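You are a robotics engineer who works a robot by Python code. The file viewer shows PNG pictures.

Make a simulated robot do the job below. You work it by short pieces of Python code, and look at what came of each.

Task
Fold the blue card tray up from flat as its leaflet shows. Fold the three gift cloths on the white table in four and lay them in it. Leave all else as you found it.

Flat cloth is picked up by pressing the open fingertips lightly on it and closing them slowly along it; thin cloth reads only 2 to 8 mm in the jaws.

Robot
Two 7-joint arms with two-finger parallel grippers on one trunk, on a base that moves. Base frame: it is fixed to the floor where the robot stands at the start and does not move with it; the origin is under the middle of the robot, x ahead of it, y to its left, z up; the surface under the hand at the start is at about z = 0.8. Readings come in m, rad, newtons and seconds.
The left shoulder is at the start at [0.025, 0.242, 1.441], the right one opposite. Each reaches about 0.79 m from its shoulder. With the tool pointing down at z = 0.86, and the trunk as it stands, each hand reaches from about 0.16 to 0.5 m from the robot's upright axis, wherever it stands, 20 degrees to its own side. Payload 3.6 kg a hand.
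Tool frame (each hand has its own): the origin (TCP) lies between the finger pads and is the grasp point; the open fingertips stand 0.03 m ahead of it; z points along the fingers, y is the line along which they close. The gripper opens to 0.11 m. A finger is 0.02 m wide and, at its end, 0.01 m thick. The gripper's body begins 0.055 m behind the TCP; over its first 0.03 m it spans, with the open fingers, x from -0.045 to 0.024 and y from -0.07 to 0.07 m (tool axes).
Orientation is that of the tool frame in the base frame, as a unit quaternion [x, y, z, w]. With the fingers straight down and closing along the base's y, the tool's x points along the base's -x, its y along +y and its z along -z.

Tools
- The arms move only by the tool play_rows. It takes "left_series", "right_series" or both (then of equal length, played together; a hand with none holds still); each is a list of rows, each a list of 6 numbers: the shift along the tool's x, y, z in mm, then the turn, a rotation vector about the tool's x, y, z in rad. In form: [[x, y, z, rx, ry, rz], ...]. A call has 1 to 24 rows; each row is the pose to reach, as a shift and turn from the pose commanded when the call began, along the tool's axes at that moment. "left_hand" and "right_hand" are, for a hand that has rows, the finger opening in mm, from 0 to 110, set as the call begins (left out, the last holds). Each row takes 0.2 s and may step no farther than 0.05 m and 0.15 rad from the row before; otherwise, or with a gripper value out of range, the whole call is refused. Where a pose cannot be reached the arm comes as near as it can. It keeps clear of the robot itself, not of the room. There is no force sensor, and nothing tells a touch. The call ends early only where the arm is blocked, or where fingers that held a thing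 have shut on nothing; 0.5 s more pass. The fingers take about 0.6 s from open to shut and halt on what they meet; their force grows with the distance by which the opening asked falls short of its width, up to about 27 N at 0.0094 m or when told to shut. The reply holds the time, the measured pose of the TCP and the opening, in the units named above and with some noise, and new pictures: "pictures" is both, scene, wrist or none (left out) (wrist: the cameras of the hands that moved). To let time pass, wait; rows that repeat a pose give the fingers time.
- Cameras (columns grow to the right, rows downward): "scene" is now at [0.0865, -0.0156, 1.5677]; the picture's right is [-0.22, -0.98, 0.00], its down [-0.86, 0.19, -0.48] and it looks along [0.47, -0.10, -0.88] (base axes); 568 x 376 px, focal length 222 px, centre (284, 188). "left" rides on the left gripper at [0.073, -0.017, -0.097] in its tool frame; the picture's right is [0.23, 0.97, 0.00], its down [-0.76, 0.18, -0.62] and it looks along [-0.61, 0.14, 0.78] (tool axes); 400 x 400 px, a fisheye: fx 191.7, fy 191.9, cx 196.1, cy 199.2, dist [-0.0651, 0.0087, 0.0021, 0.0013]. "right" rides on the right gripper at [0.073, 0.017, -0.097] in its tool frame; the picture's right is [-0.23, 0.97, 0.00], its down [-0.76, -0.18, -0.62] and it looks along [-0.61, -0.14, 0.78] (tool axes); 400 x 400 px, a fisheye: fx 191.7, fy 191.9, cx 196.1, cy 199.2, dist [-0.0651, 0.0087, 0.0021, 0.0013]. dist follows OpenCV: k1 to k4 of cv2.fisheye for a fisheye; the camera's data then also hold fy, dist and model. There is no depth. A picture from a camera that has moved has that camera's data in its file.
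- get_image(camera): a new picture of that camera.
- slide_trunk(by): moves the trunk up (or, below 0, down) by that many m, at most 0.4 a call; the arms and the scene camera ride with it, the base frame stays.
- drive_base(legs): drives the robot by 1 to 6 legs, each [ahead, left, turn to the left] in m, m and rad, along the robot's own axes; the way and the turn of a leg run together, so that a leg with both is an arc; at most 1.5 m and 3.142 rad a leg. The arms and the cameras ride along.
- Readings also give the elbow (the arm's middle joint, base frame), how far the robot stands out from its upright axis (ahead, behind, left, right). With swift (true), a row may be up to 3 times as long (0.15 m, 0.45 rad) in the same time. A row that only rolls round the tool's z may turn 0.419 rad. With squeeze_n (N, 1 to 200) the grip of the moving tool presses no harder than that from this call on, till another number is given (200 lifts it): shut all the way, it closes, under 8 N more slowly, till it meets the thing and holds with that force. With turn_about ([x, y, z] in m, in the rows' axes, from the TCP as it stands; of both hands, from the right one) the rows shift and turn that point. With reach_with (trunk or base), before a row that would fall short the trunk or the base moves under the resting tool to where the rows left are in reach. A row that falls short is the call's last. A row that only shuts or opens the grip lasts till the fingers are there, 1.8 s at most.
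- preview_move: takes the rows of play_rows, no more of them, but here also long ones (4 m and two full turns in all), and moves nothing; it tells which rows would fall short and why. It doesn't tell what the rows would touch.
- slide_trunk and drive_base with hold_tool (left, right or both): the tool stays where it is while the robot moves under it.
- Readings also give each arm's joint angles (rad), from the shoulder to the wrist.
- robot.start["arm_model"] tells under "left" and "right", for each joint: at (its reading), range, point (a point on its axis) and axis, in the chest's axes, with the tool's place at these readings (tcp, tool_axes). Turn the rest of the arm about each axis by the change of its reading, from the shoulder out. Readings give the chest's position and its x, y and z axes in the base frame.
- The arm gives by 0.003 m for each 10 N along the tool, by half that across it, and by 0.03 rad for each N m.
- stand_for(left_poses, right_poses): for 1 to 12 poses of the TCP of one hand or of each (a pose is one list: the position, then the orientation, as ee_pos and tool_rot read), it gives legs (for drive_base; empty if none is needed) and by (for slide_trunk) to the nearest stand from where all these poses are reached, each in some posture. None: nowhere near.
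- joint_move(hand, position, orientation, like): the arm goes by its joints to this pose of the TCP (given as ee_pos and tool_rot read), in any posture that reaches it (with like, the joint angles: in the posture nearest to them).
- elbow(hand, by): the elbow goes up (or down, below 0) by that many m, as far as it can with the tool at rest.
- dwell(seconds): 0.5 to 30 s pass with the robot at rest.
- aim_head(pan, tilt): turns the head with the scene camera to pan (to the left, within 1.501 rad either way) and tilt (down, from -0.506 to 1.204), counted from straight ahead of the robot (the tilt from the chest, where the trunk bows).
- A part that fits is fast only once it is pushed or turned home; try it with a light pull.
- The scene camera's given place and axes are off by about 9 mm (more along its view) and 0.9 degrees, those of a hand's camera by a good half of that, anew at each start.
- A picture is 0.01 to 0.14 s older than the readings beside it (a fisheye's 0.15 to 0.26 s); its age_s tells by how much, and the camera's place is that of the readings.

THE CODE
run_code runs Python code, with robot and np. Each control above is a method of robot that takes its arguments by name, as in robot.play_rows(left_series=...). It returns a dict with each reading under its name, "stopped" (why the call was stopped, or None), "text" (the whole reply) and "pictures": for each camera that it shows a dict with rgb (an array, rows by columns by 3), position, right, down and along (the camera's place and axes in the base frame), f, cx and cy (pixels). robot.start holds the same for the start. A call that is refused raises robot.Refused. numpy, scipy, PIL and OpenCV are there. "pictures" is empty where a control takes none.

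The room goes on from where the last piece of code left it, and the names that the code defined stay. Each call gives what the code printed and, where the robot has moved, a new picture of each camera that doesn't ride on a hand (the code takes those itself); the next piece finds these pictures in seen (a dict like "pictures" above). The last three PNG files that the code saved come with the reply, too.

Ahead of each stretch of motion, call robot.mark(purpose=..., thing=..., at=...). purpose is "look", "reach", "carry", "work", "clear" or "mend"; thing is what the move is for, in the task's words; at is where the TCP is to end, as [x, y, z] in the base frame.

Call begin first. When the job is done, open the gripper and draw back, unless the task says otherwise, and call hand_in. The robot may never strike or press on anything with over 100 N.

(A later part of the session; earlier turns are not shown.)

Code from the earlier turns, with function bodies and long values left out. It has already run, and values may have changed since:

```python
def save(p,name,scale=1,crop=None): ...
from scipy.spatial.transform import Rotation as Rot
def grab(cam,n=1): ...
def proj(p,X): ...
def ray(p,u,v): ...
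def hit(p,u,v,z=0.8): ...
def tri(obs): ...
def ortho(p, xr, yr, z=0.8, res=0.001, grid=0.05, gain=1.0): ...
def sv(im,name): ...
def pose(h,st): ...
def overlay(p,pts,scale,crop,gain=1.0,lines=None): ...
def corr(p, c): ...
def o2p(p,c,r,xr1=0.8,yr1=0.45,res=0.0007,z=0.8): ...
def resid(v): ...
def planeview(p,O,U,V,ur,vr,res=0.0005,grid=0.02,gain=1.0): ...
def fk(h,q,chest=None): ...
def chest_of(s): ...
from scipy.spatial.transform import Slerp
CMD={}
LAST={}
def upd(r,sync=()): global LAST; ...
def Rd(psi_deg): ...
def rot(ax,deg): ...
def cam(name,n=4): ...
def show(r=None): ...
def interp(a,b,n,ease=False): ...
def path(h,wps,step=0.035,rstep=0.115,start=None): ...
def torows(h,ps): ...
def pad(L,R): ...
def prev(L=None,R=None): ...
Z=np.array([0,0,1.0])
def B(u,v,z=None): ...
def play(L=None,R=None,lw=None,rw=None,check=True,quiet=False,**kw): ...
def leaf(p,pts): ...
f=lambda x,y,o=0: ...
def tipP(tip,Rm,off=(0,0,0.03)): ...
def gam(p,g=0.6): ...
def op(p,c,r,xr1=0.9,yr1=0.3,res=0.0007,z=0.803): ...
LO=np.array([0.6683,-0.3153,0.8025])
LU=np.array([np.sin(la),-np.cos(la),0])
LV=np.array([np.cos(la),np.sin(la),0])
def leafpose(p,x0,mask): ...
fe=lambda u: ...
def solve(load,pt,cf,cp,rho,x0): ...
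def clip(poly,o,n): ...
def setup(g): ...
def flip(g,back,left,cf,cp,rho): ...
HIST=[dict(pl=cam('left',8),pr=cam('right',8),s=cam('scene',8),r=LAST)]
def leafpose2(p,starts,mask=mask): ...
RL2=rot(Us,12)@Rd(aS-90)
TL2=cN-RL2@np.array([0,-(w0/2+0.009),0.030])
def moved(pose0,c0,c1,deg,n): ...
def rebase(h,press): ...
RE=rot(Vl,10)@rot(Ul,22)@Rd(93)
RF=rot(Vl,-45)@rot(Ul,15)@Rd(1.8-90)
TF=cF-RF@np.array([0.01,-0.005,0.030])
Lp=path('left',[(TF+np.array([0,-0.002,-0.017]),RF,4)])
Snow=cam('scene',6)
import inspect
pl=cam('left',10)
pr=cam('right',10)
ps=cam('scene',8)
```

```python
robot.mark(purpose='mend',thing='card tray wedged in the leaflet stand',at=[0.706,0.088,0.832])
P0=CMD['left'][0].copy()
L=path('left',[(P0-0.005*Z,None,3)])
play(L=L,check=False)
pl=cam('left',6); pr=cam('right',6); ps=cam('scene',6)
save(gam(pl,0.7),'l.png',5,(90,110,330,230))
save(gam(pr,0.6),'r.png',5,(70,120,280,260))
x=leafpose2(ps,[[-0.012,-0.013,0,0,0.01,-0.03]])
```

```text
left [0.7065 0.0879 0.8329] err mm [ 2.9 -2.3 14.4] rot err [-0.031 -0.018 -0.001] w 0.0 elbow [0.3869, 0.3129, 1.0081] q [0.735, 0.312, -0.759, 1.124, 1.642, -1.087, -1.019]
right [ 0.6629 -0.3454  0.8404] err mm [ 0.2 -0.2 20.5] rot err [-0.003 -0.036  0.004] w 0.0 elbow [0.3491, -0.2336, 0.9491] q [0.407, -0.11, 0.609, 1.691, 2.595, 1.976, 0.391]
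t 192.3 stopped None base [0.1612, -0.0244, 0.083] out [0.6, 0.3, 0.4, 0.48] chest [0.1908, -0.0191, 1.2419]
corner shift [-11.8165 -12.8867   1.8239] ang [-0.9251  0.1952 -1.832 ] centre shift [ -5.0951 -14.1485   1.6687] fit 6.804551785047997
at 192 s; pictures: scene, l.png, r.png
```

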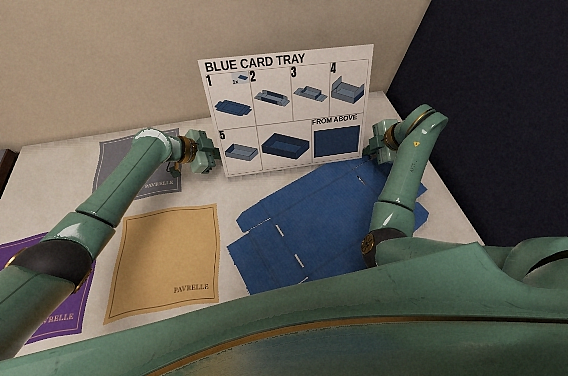

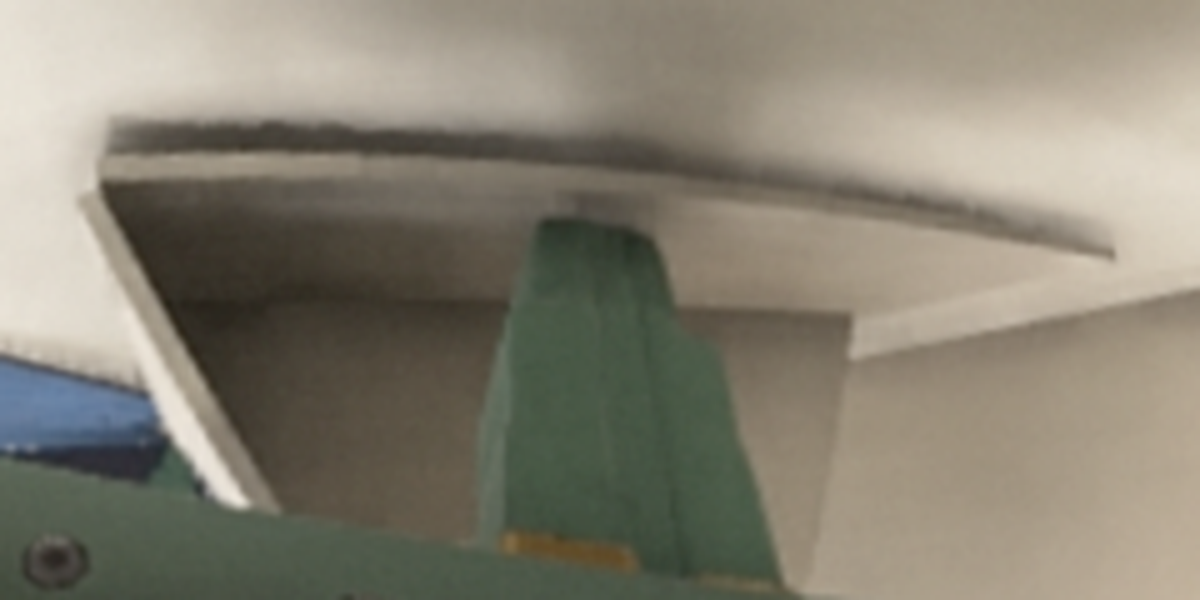

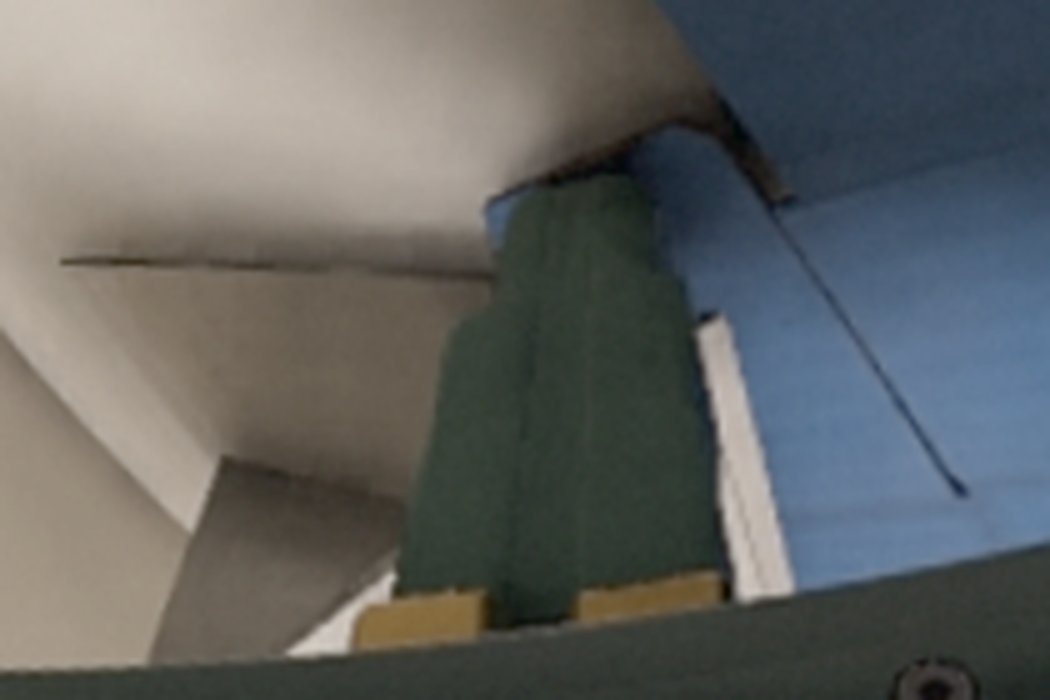

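```python
pl=cam('left',12); pr=cam('right',12)
x=leafpose2(cam('scene',8),[[-0.012,-0.013,0,0,0.01,-0.03]])
Rm=Rot.from_rotvec(x[3]*LU+x[4]*LV+x[5]*Z).as_matrix()
print(LO,LU,LV)
cu=Rm@LU; cv_=Rm@LV; cB=np.array([LO[0],LO[1],0.801])+x[:3]; cLf=cB-0.412*cu
print(cB,cLf,cu,cv_, pl['position'],pr['position'])
h=np.array([cv_[0],cv_[1],0]); h/=np.linalg.norm(h)
im=planeview(gam(pl,0.7),[cLf[0],cLf[1],0.801],h,Z,(-0.03,0.17),(-0.02,0.04),0.00015,0.01)
im2=planeview(gam(pr,0.5),[cB[0],cB[1],0.801],h,Z,(-0.03,0.17),(-0.02,0.04),0.00015,0.01)
sv(np.vstack([im,im2]),'a.png')
```

```text
corner shift [-11.0584 -12.853    1.38  ] ang [-0.6798  0.181  -1.8497] centre shift [ -4.2709 -14.1283   1.4016] fit 6.823299073950171
[ 0.6683 -0.3153  0.8025] [ 0.0663 -0.9978  0.    ] [0.9978 0.0663 0.    ]
[ 0.6572 -0.3282  0.8024] [0.6432 0.0836 0.8036] [ 0.034  -0.9994 -0.003 ] [ 0.9993  0.034  -0.0119] [0.6525 0.1977 0.8433] [ 0.6132 -0.423   0.901 ]
at 192 s; pictures: a.png
```

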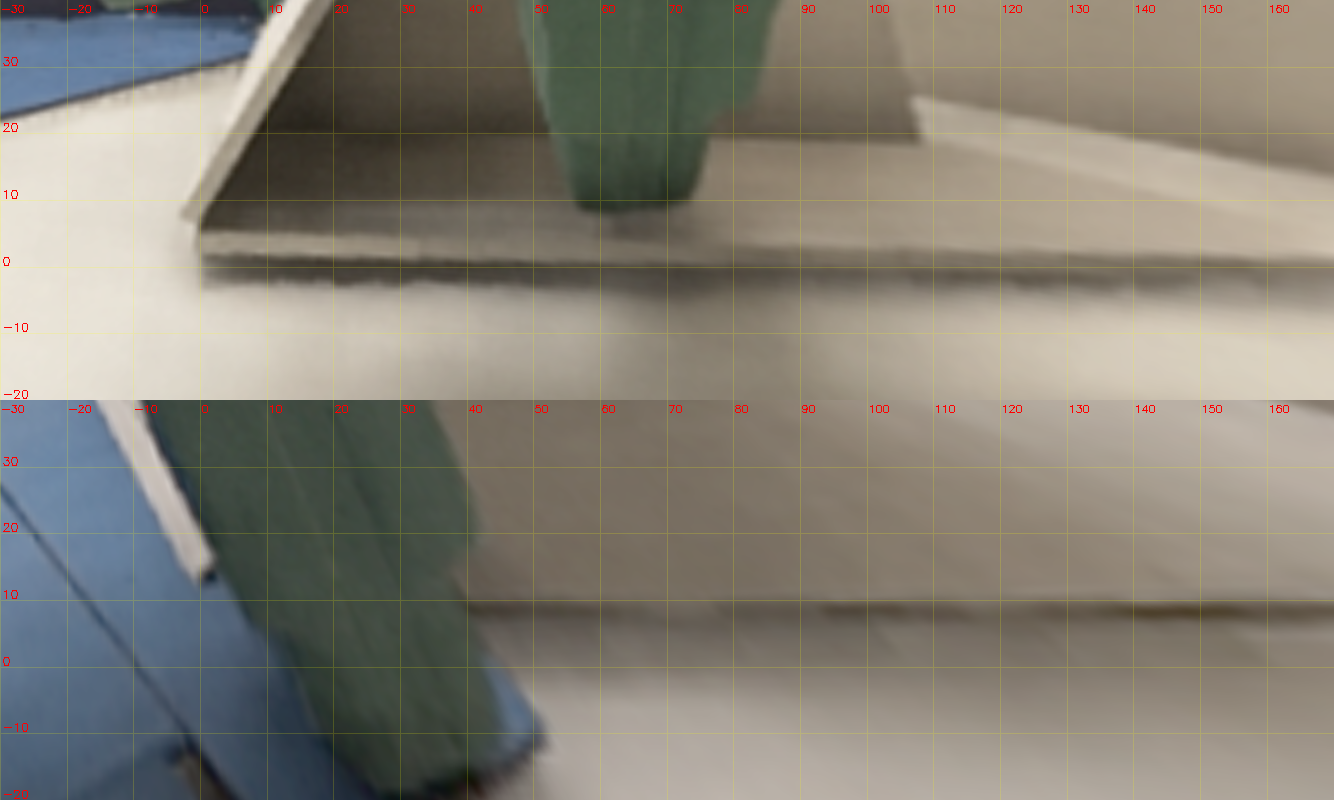

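```python
robot.mark(purpose='mend',thing='card tray wedged in the leaflet stand',at=[0.663,-0.352,0.838])
prA=cam('right',8); psA=cam('scene',8)
PL=CMD['left'][0].copy(); PR=CMD['right'][0].copy()
L=path('left',[(PL+[0,0,0.003],None,1),(PL+[0,0.004,0.003],None,3)])
R=path('right',[(PR+[0,0,0.005],None,1),(PR+[0,-0.007,0.005],None,3)])
play(L=L,R=R,check=False)
for i in range(3):
    r=robot.dwell(seconds=5); upd(r); print(np.round(pose('left',r)[0],4),np.round(pose('right',r)[0],4))
show()
prB=cam('right',8); psB=cam('scene',8)
save(gam(prB,0.6),'r.png',5,(70,120,280,260))
save(gam(psB,0.8),'s.png',6,(200,110,410,260))
```

```text
left [0.7063 0.0927 0.8331] err mm [ 2.7 -1.5 11.6] rot err [-0.027 -0.014 -0.003] w 0.0 elbow [0.3859, 0.3161, 1.008] q [0.735, 0.321, -0.757, 1.129, 1.646, -1.096, -1.014]
right [ 0.6632 -0.3459  0.8409] err mm [ 0.5  6.3 16. ] rot err [ 0.014 -0.027  0.005] w 0.0 elbow [0.351, -0.2382, 0.9498] q [0.41, -0.096, 0.613, 1.682, 2.599, 2.002, 0.382]
t 193.4 stopped None base [0.1612, -0.0242, 0.083] out [0.6, 0.3, 0.4, 0.48] chest [0.1918, -0.0178, 1.242]
[0.7066 0.0922 0.8331] [ 0.6636 -0.3465  0.8409]
[0.7068 0.0922 0.8331] [ 0.6636 -0.3468  0.8409]
[0.7068 0.0922 0.8331] [ 0.6635 -0.3472  0.8409]
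left [0.7068 0.0922 0.8331] err mm [ 3.2 -2.  11.6] rot err [-0.027 -0.014 -0.003] w 0.0 elbow [0.3859, 0.3161, 1.008] q [0.735, 0.321, -0.757, 1.129, 1.646, -1.096, -1.014]
right [ 0.6635 -0.3472  0.8409] err mm [ 0.8  5.  16. ] rot err [ 0.015 -0.029  0.008] w 0.0 elbow [0.351, -0.239, 0.9501] q [0.412, -0.094, 0.614, 1.682, 2.602, 2.002, 0.38]
t 208.4 stopped None base [0.1612, -0.0244, 0.083] out [0.6, 0.3, 0.4, 0.48] chest [0.1922, -0.0183, 1.2421]
at 208 s; pictures: scene, r.png, s.png
```

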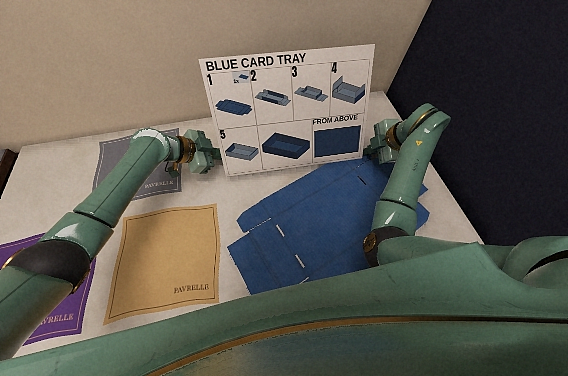

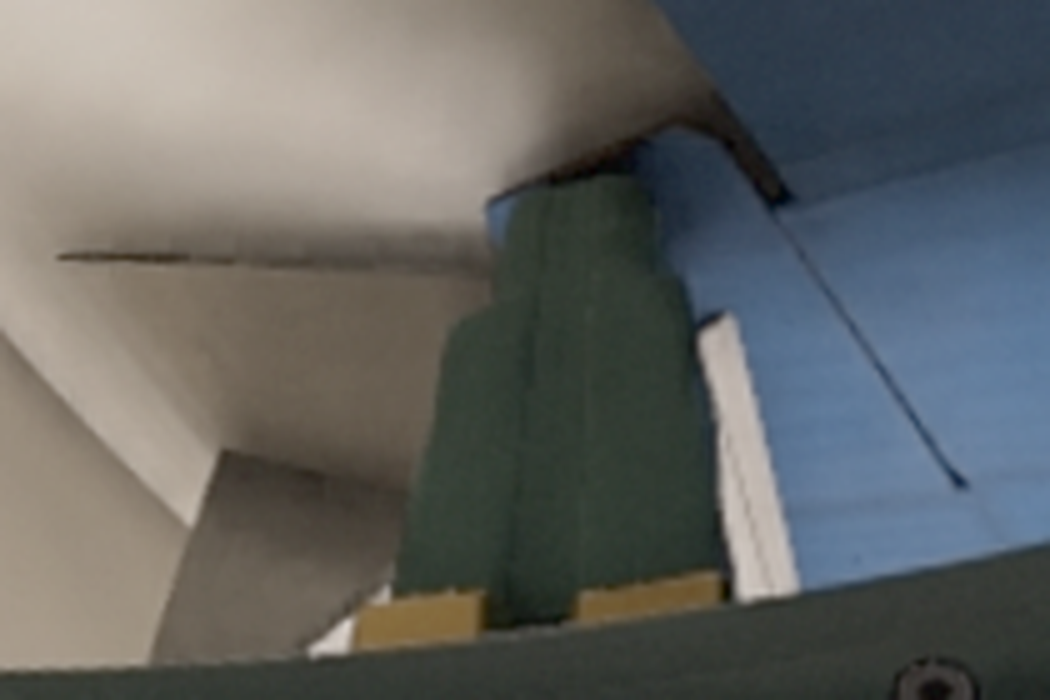

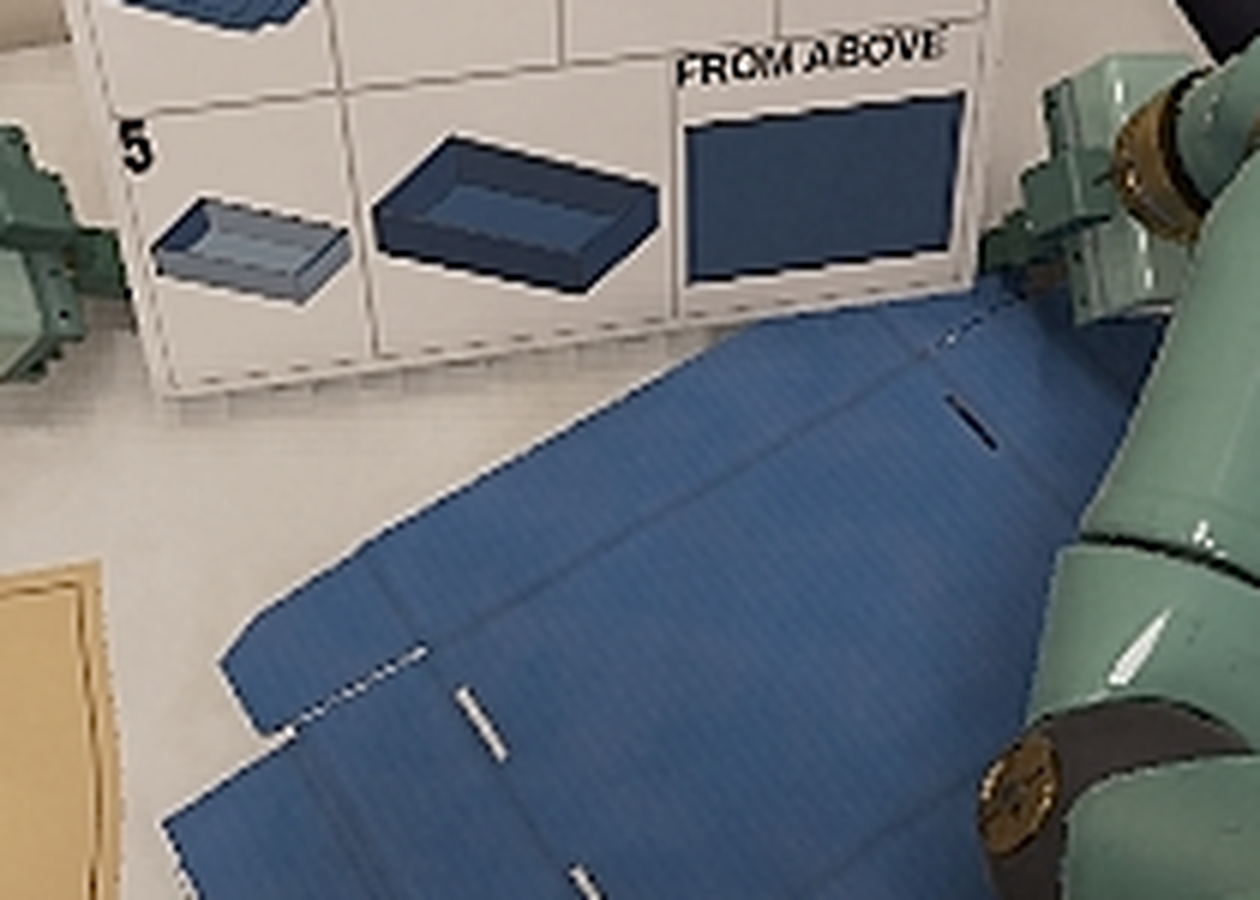

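```python
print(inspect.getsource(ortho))
a=ortho(gam(prA,0.6),(0.59,0.73),(-0.39,-0.26),0.807,0.0002,0.01)
b=ortho(gam(prB,0.6),(0.59,0.73),(-0.39,-0.26),0.807,0.0002,0.01)
sv(np.hstack([a,b]),'a.png')
a=ortho(gam(psA,0.7),(0.48,0.72),(-0.40,0.12),0.805,0.0005,0.02)
b=ortho(gam(psB,0.7),(0.48,0.72),(-0.40,0.12),0.805,0.0005,0.02)
sv(np.vstack([a,b]),'b.png')
x=leafpose2(psB,[[-0.012,-0.013,0,0,0.01,-0.03]])
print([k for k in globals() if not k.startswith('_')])
```

```text
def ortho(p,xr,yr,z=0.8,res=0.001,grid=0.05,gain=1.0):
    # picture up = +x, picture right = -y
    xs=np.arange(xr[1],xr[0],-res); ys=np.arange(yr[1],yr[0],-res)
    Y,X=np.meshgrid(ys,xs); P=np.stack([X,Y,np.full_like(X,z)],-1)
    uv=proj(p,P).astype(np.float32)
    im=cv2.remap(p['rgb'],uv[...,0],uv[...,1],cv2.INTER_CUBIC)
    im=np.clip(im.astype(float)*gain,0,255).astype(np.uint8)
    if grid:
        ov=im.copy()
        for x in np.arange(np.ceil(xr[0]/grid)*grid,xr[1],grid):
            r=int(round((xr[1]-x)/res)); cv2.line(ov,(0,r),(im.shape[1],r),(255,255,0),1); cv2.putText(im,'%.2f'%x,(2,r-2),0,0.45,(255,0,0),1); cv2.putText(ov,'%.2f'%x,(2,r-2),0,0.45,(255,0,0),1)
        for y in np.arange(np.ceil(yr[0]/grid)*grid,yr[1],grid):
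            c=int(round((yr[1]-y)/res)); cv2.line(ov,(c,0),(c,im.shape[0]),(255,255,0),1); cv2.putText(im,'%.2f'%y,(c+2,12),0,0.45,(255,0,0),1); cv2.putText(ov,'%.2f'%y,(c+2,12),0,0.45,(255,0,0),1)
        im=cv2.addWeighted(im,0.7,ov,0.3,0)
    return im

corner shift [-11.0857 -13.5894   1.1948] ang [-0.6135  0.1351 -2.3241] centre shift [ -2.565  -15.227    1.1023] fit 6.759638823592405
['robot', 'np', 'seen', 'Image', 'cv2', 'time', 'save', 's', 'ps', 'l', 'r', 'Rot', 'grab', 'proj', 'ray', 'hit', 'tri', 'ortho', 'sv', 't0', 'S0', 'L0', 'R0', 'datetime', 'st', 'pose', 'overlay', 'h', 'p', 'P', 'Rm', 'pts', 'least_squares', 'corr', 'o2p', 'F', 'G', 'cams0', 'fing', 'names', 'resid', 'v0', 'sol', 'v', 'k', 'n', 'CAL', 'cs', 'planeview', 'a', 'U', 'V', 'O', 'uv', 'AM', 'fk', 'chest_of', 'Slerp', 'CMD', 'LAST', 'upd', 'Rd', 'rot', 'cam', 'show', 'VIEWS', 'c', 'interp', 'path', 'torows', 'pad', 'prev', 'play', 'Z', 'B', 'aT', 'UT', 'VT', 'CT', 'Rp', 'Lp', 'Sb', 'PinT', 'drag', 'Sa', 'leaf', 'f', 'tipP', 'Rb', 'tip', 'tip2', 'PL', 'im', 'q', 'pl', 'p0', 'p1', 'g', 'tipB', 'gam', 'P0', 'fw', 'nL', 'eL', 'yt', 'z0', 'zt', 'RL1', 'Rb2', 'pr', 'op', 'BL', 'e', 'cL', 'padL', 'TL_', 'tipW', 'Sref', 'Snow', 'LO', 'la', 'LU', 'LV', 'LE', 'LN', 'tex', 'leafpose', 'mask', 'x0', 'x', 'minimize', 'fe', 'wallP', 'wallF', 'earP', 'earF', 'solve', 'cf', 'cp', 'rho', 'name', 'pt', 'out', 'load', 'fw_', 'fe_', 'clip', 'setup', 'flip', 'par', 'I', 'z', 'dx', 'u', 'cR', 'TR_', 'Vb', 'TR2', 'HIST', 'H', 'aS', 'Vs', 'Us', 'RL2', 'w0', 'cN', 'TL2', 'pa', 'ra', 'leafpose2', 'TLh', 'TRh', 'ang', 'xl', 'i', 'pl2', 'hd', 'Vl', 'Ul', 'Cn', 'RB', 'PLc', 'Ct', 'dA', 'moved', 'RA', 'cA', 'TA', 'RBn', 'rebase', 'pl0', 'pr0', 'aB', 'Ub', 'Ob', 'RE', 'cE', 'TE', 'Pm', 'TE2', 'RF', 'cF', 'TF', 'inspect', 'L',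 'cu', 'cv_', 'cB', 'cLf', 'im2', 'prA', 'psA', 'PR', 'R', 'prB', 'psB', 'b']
at 208 s; pictures: a.png, b.png
```

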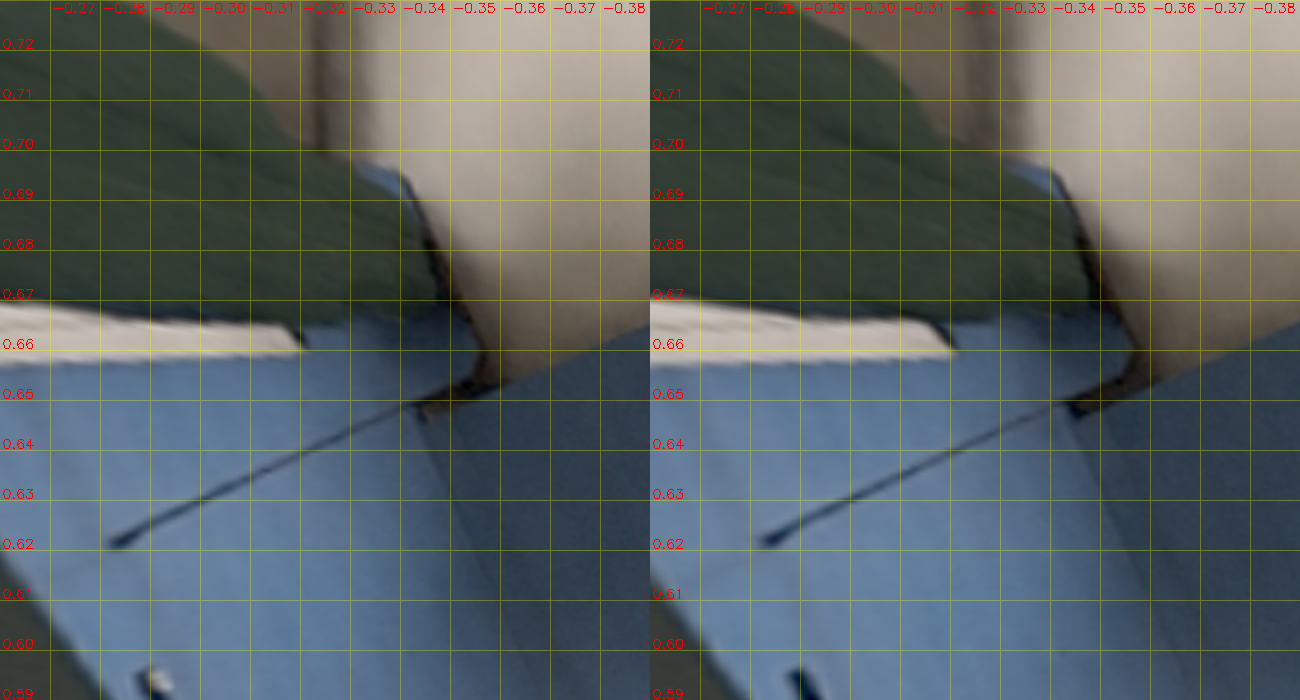

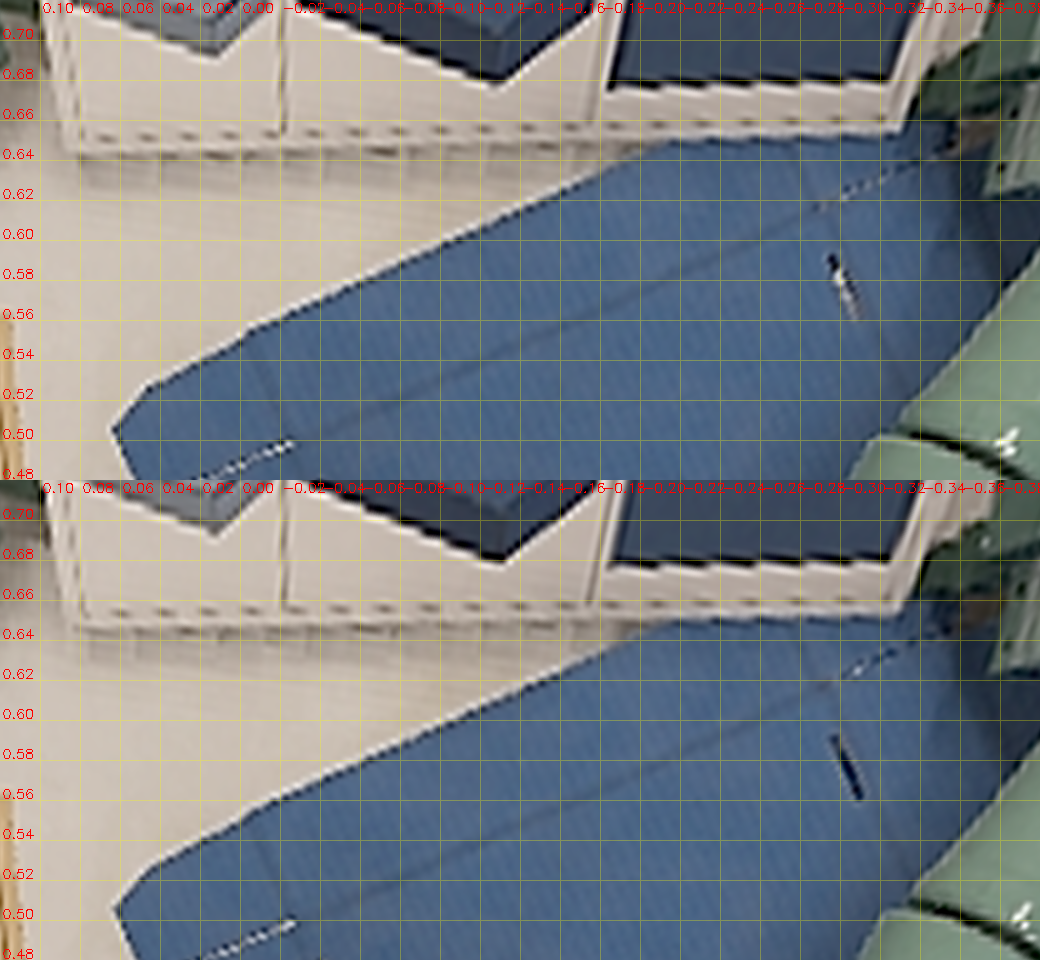

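```python
robot.mark(purpose='mend',thing='card tray wedged in the leaflet stand',at=[0.732,0.09,0.833])
PL=CMD['left'][0].copy(); PR=CMD['right'][0].copy()
L=path('left',[(PL+[0.005,-0.003,0],None,4),(PL+[0.010,-0.0035,0],None,20)])
R=path('right',[(PR+[0,0.005,0.0005],None,4)])
play(L=L,R=R,check=False)
x=leafpose2(cam('scene',4),[x])
for i in range(2):
    PL=CMD['left'][0].copy()
    play(L=path('left',[(PL+[0.005,-0.0004,0],None,24)]),check=False)
    x=leafpose2(cam('scene',4),[x])
prC=cam('right',8); psC=cam('scene',8)
a=ortho(gam(prB,0.6),(0.59,0.73),(-0.39,-0.26),0.807,0.0002,0.01)
b=ortho(gam(prC,0.6),(0.59,0.73),(-0.39,-0.26),0.807,0.0002,0.01)
sv(np.hstack([a,b]),'a.png')
a=ortho(gam(psB,0.7),(0.48,0.72),(-0.40,0.12),0.805,0.0005,0.02)
b=ortho(gam(psC,0.7),(0.48,0.72),(-0.40,0.12),0.805,0.0005,0.02)
sv(np.vstack([a,b]),'b.png')
```

```text
left [0.7166 0.0878 0.8326] err mm [ 3.  -2.9 11.1] rot err [-0.025 -0.015 -0.002] w 0.0 elbow [0.3948, 0.307, 1.0121] q [0.763, 0.288, -0.754, 1.065, 1.656, -1.101, -1.044]
right [ 0.6636 -0.3467  0.8408] err mm [ 0.9  0.5 15.4] rot err [ 0.001 -0.031  0.004] w 0.0 elbow [0.3498, -0.2349, 0.9499] q [0.408, -0.105, 0.609, 1.691, 2.59, 1.99, 0.386]
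t 213.3 stopped None base [0.1612, -0.0244, 0.083] out [0.61, 0.3, 0.39, 0.48] chest [0.1922, -0.0196, 1.2422]
Traceback (most recent call last):
  File "code65", line 6, in <module>
    x=leafpose2(cam('scene',4),[x])
  File "code45", line 6, in leafpose2
    x,e=leafpose(p,x0,mask)
        ~~~~~~~~^^^^^^^^^^^
  File "code31", line 17, in leafpose
    s=least_squares(res,np.r_[x0,1,0],x_scale=[.001]*3+[.005]*3+[.1,10],diff_step=None,loss='soft_l1',f_scale=10)
ValueError: Inconsistent shapes between `x_scale` and `x0`.
at 213 s; pictures: scene
```

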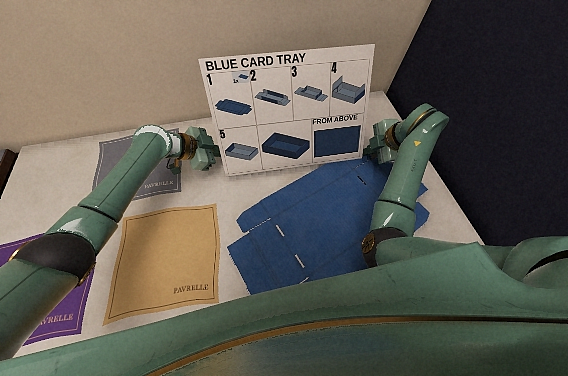

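```python
prC=cam('right',8); psC=cam('scene',8); plC=cam('left',6)
x=leafpose2(psC,[x[:6]])
a=ortho(gam(prB,0.6),(0.59,0.73),(-0.39,-0.26),0.807,0.0002,0.01)
b=ortho(gam(prC,0.6),(0.59,0.73),(-0.39,-0.26),0.807,0.0002,0.01)
sv(np.hstack([a,b]),'a.png')
a=ortho(gam(psB,0.7),(0.48,0.72),(-0.40,0.12),0.805,0.0005,0.02)
b=ortho(gam(psC,0.7),(0.48,0.72),(-0.40,0.12),0.805,0.0005,0.02)
sv(np.vstack([a,b]),'b.png')
save(gam(plC,0.7),'l.png',3)
```

```text
corner shift [-12.278  -13.633    1.9102] ang [-0.8789  0.0858 -2.5274] centre shift [ -3.0188 -15.4301   1.3828] fit 6.664199125218042
at 213 s; pictures: a.png, b.png, l.png
```

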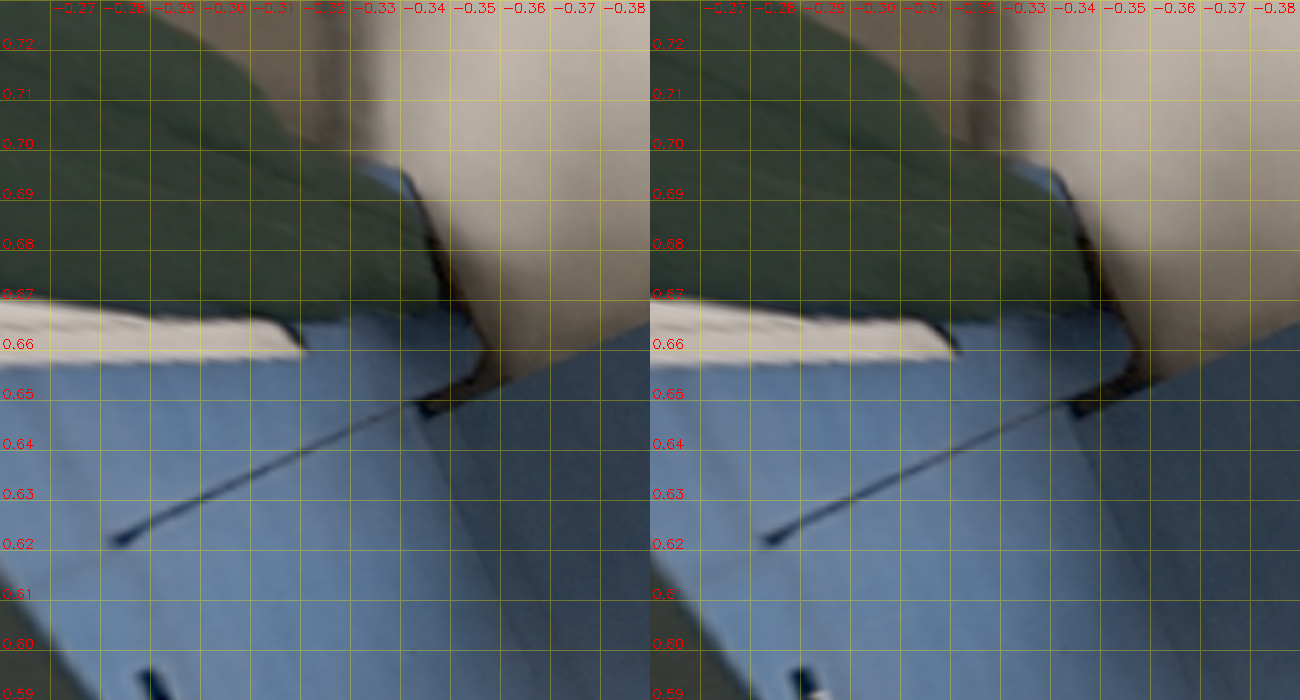

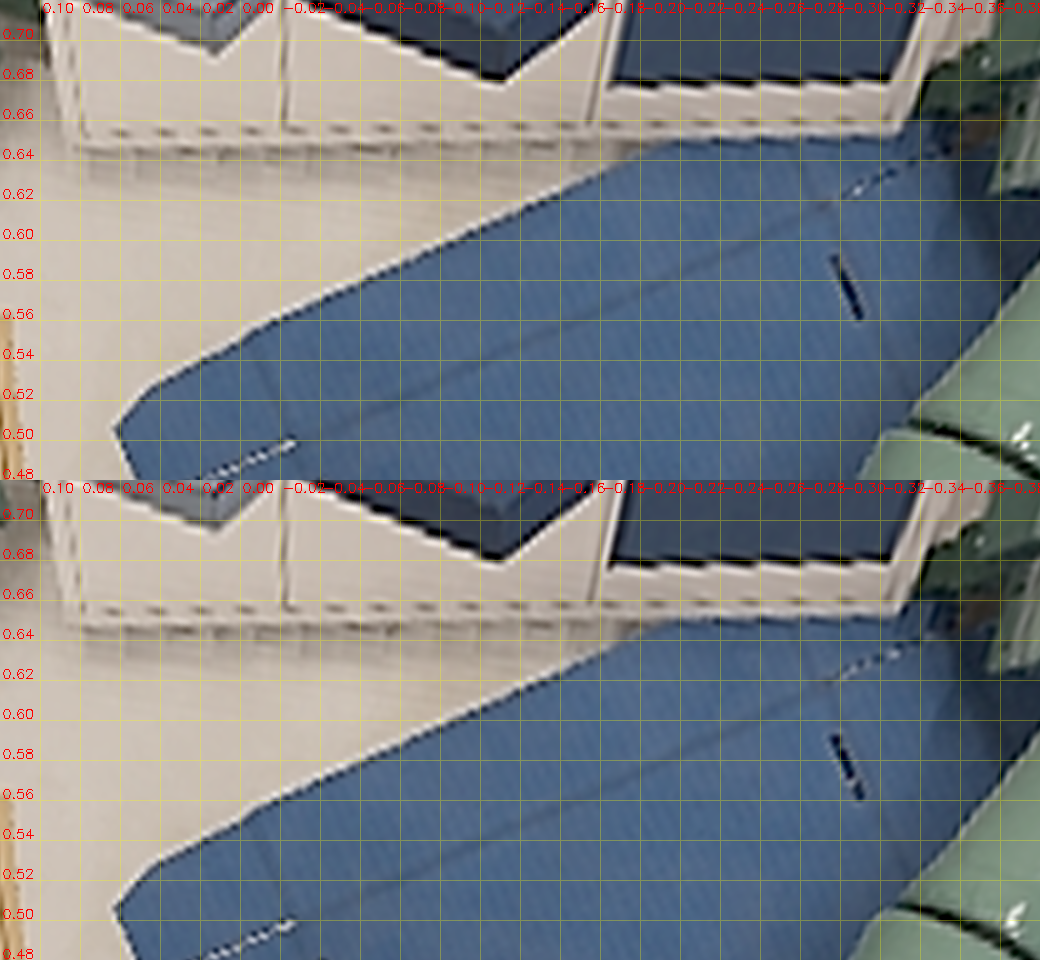

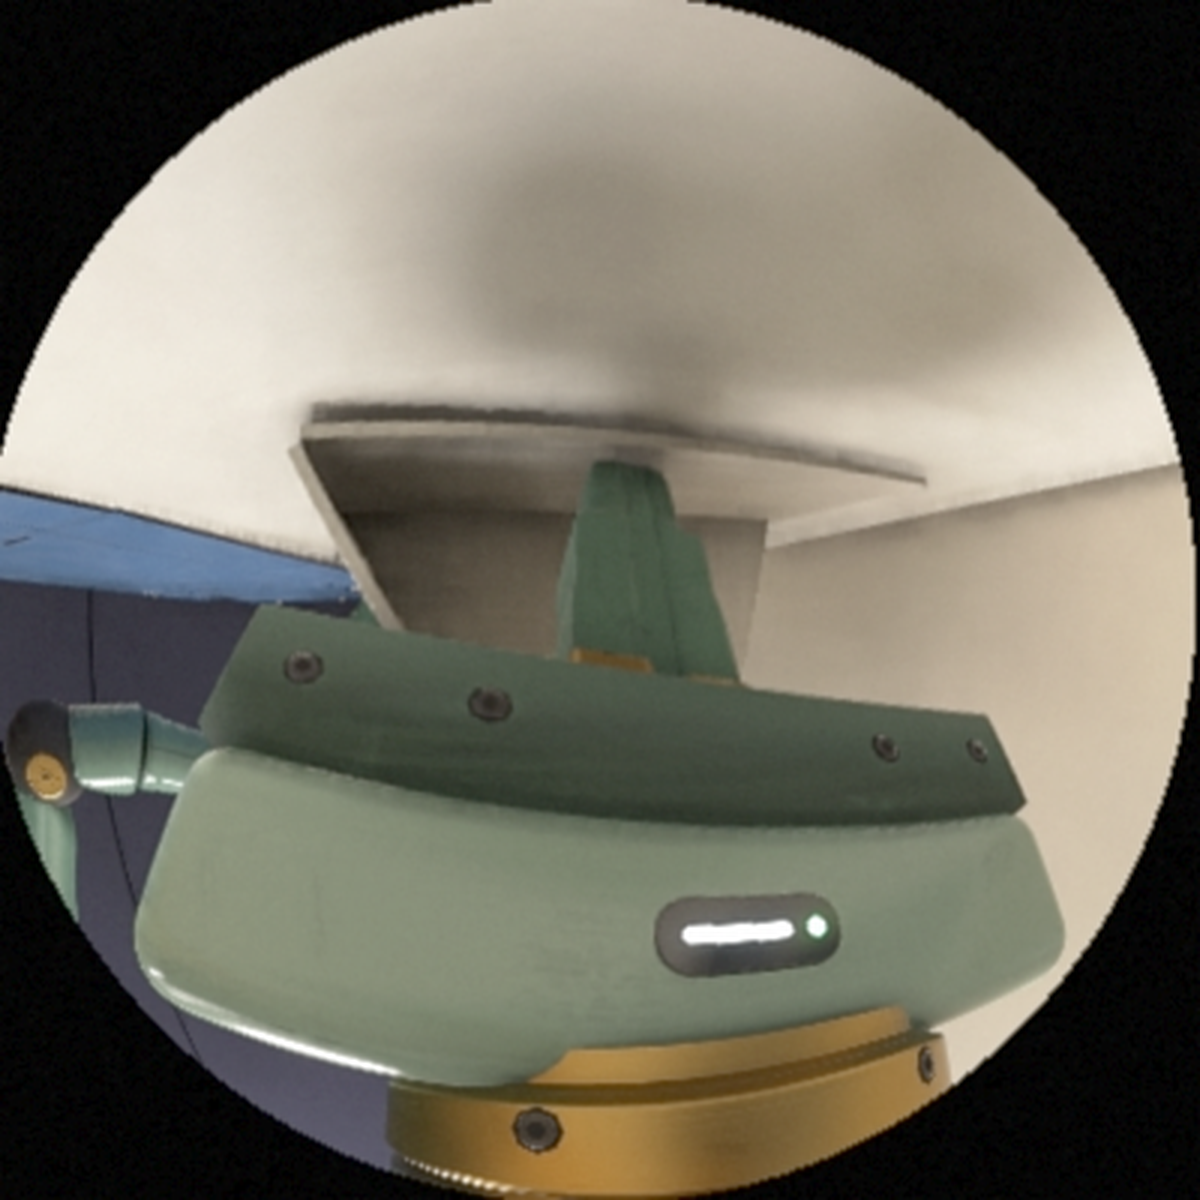

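```python
np.set_printoptions(precision=4,suppress=True)
print('RE',RE); print('RL2',RL2); print('RF',RF)
P,Rm=pose('right',LAST)
for sx in(-1,1):
    for sy in(-1,1): print(sx,sy,P+Rm@[0.01*sx,0.01*sy,0.03])
print(TL2, HIST if len(str(HIST))<1500 else len(HIST))
sv(ortho(gam(psC,0.7),(0.25,0.95),(-0.6,0.3),0.803,0.001,0.05),'a.png')
```

```text
RE [[ 0.0515 -0.9293  0.3657]
 [-0.9835  0.0164  0.1804]
 [-0.1736 -0.3689 -0.9131]]
RL2 [[-0.3173  0.9276  0.1972]
 [ 0.9483  0.3104  0.066 ]
 [ 0.      0.2079 -0.9781]]
RF [[-0.0222  0.9597  0.2801]
 [ 0.7068  0.2133 -0.6745]
 [-0.7071  0.183  -0.683 ]]
-1 -1 [ 0.684  -0.3315  0.8195]
-1 1 [ 0.6656 -0.3313  0.8115]
1 -1 [ 0.6852 -0.3512  0.816 ]
1 1 [ 0.6668 -0.3509  0.8081]
[ 0.5638 -0.004   0.8417] 2
at 213 s; pictures: a.png
```

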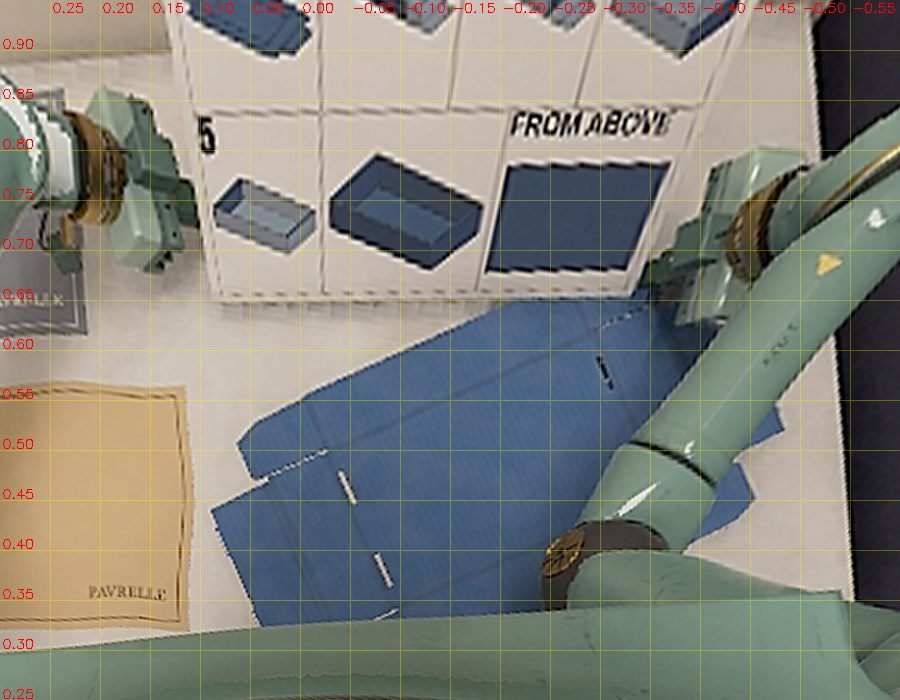

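```python
robot.mark(purpose='mend',thing='card tray wedged in the leaflet stand',at=[0.60,-0.07,0.88])
def Rlean(head,lean):
    # left hand, fingers closing along the heading, camera on the left, leaning toward the robot
    return rot(Z,head-18.5)@rot(np.array([-0.3173,0.9483,0]),12-lean)@RL2
print(Rlean(17,9))
PL=CMD['left'][0].copy(); PR=CMD['right'][0].copy()
Rw=Rlean(17,9)
L=path('left',[([PL[0],PL[1]+0.002,0.838],None,2),([0.712,0.15,0.868],None,3),([0.63,0.16,0.89],Rot.from_matrix(Slerp([0,1],Rot.from_matrix([RF,Rw]))(0.35).as_matrix()).as_matrix()),([0.585,0.04,0.895],Rw),([0.603,-0.07,0.88],Rw)])
n=len(L)
R=path('right',[([0.6635,-0.346,0.847],None,2),([0.6555,-0.3445,0.847],None,5),([0.6555,-0.3445,0.838],None,3),([0.6555,-0.3445,0.825],None,5)])
print(n,len(R))
play(L=L,R=R)
prD=cam('right',6); psD=cam('scene',6); plD=cam('left',6)
x=leafpose2(psD,[x[:6],[-0.012,-0.013,0,0,0.055,-0.04]])
save(gam(plD,0.7),'l.png',3); save(gam(prD,0.6),'r.png',5,(70,120,280,260))
```

```text
[[-0.2924  0.9445  0.1496]
 [ 0.9563  0.2888  0.0457]
 [-0.      0.1564 -0.9877]]
17 15
left [ 0.6026 -0.0713  0.879 ] err mm [-0.4 -1.3 -1. ] rot err [-0.    -0.    -0.003] w 0.0 elbow [0.4521, 0.181, 1.0609] q [1.03, -0.103, -1.323, 1.293, 1.381, -2.012, 0.583]
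right [ 0.6569 -0.3455  0.8367] err mm [ 1.4 -1.  11.7] rot err [-0.004 -0.019  0.001] w 0.0 elbow [0.3441, -0.231, 0.948] q [0.389, -0.12, 0.614, 1.717, 2.576, 1.998, 0.375]
t 217.8 stopped None base [0.1612, -0.0244, 0.083] out [0.5, 0.3, 0.3, 0.48] chest [0.1949, -0.0199, 1.2416]
corner shift [-13.7135 -13.8666  -0.8172] ang [-0.0353  2.5821 -2.6376] centre shift [ -4.0348 -15.9607   8.4645] fit 19.931788675206363
at 218 s; pictures: scene, l.png, r.png
```

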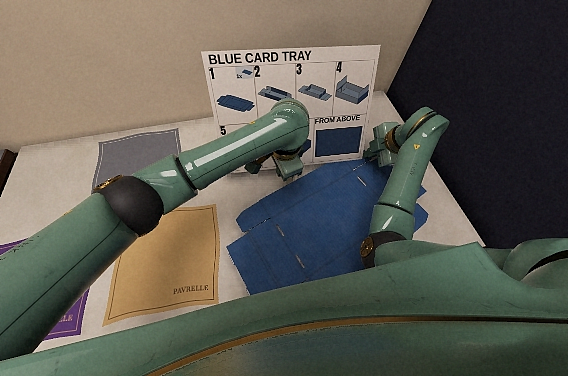

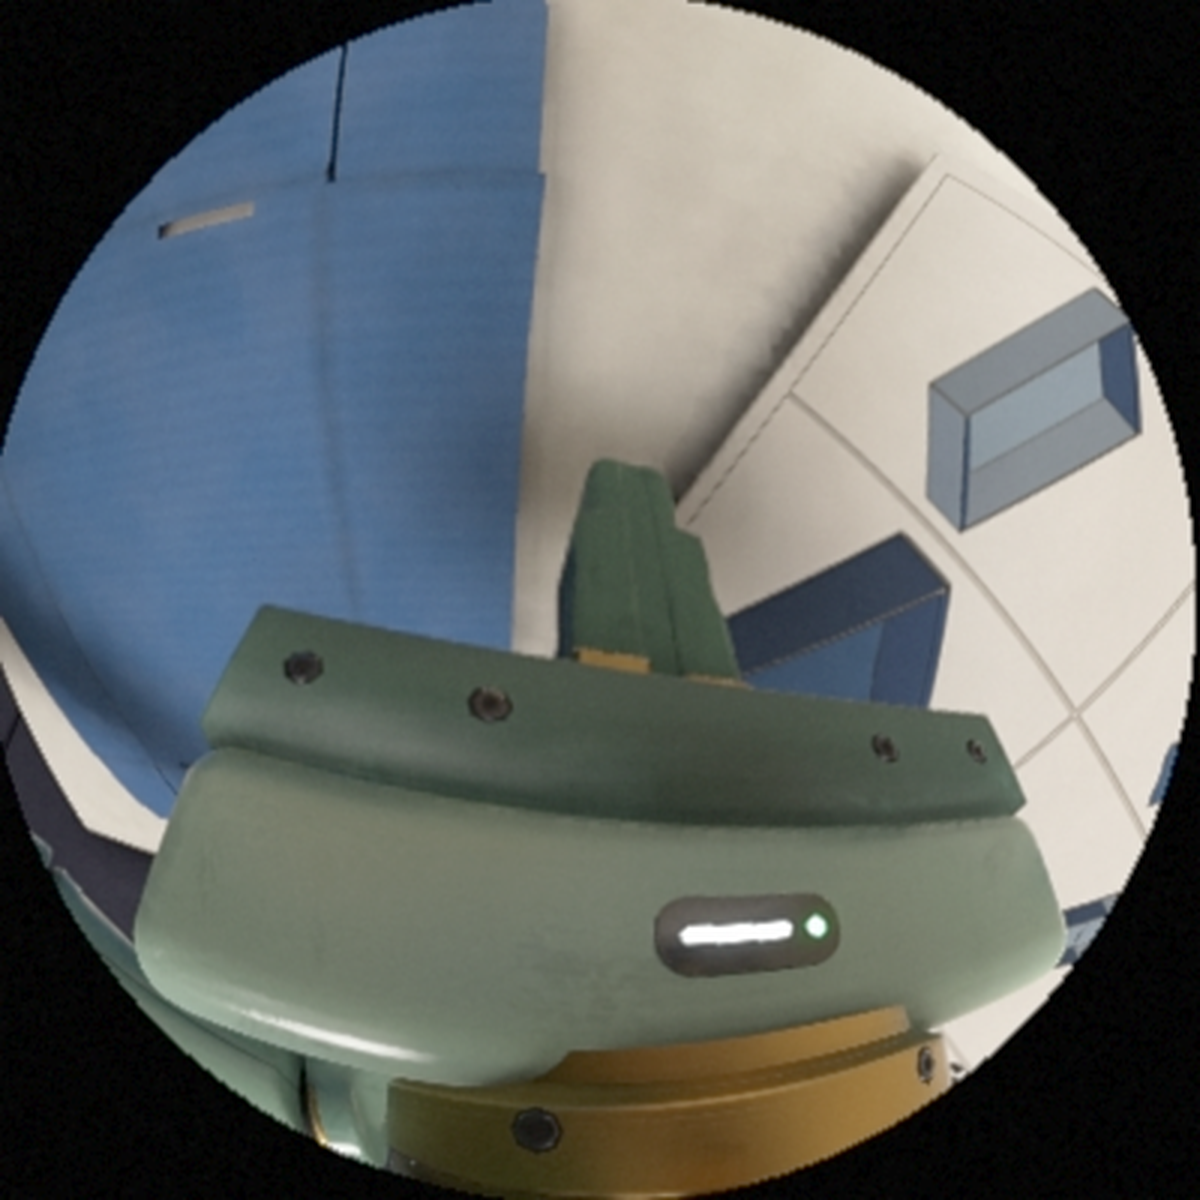

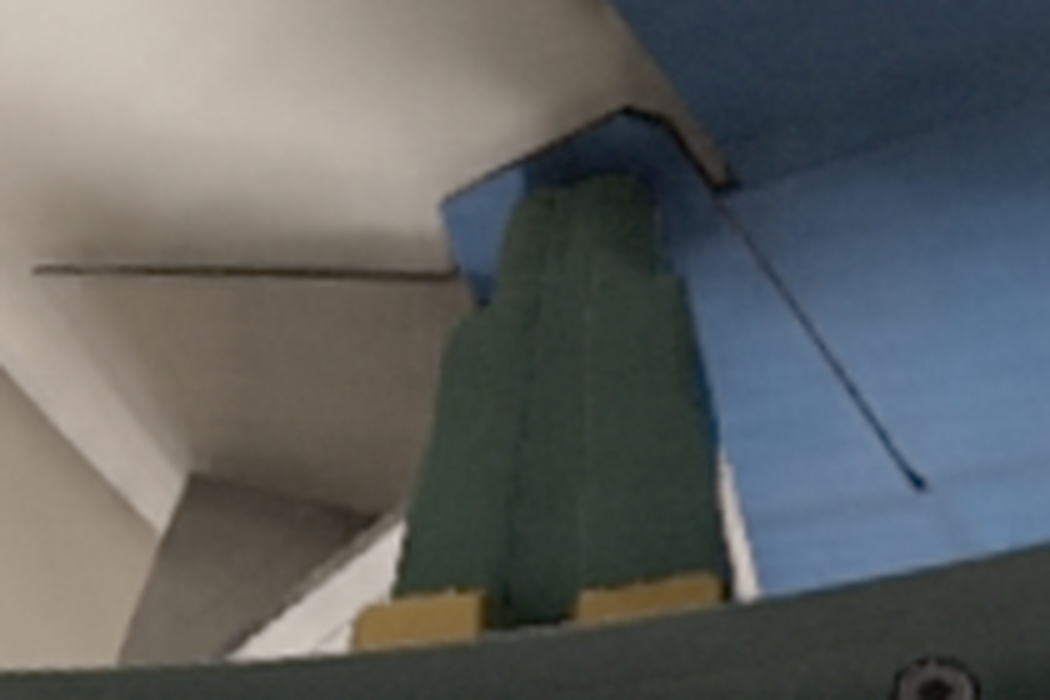

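```python
a=ortho(gam(plD,0.7),(0.46,0.70),(-0.12,0.14),0.803,0.0004,0.02)
b=ortho(gam(psD,0.7),(0.46,0.70),(-0.12,0.14),0.803,0.0004,0.02)
sv(np.hstack([a,b]),'a.png')
for nm,(u,v) in dict(wc=(543,173),cut=(331,180),lc=(935,153),e1=(690,490),w1=(514,600)).items():
    print(nm,[hit(plD,u/3-0.33,v/3-0.33,z)[:2] for z in (0.803,0.813,0.823)])
print(plD['position'])
```

```text
wc [array([ 0.5525, -0.004 ]), array([ 0.552 , -0.0048]), array([ 0.5515, -0.0056])]
cut [array([ 0.497 , -0.0281]), array([ 0.4998, -0.0275]), array([ 0.5026, -0.0269])]
lc [array([0.6534, 0.0926]), array([0.6469, 0.0861]), array([0.6405, 0.0796])]
e1 [array([ 0.652 , -0.0754]), array([ 0.6456, -0.072 ]), array([ 0.6393, -0.0685])]
w1 [array([ 0.6166, -0.1467]), array([ 0.6123, -0.1391]), array([ 0.608 , -0.1315])]
[ 0.5439 -0.0175  0.9723]
at 218 s; pictures: a.png
```

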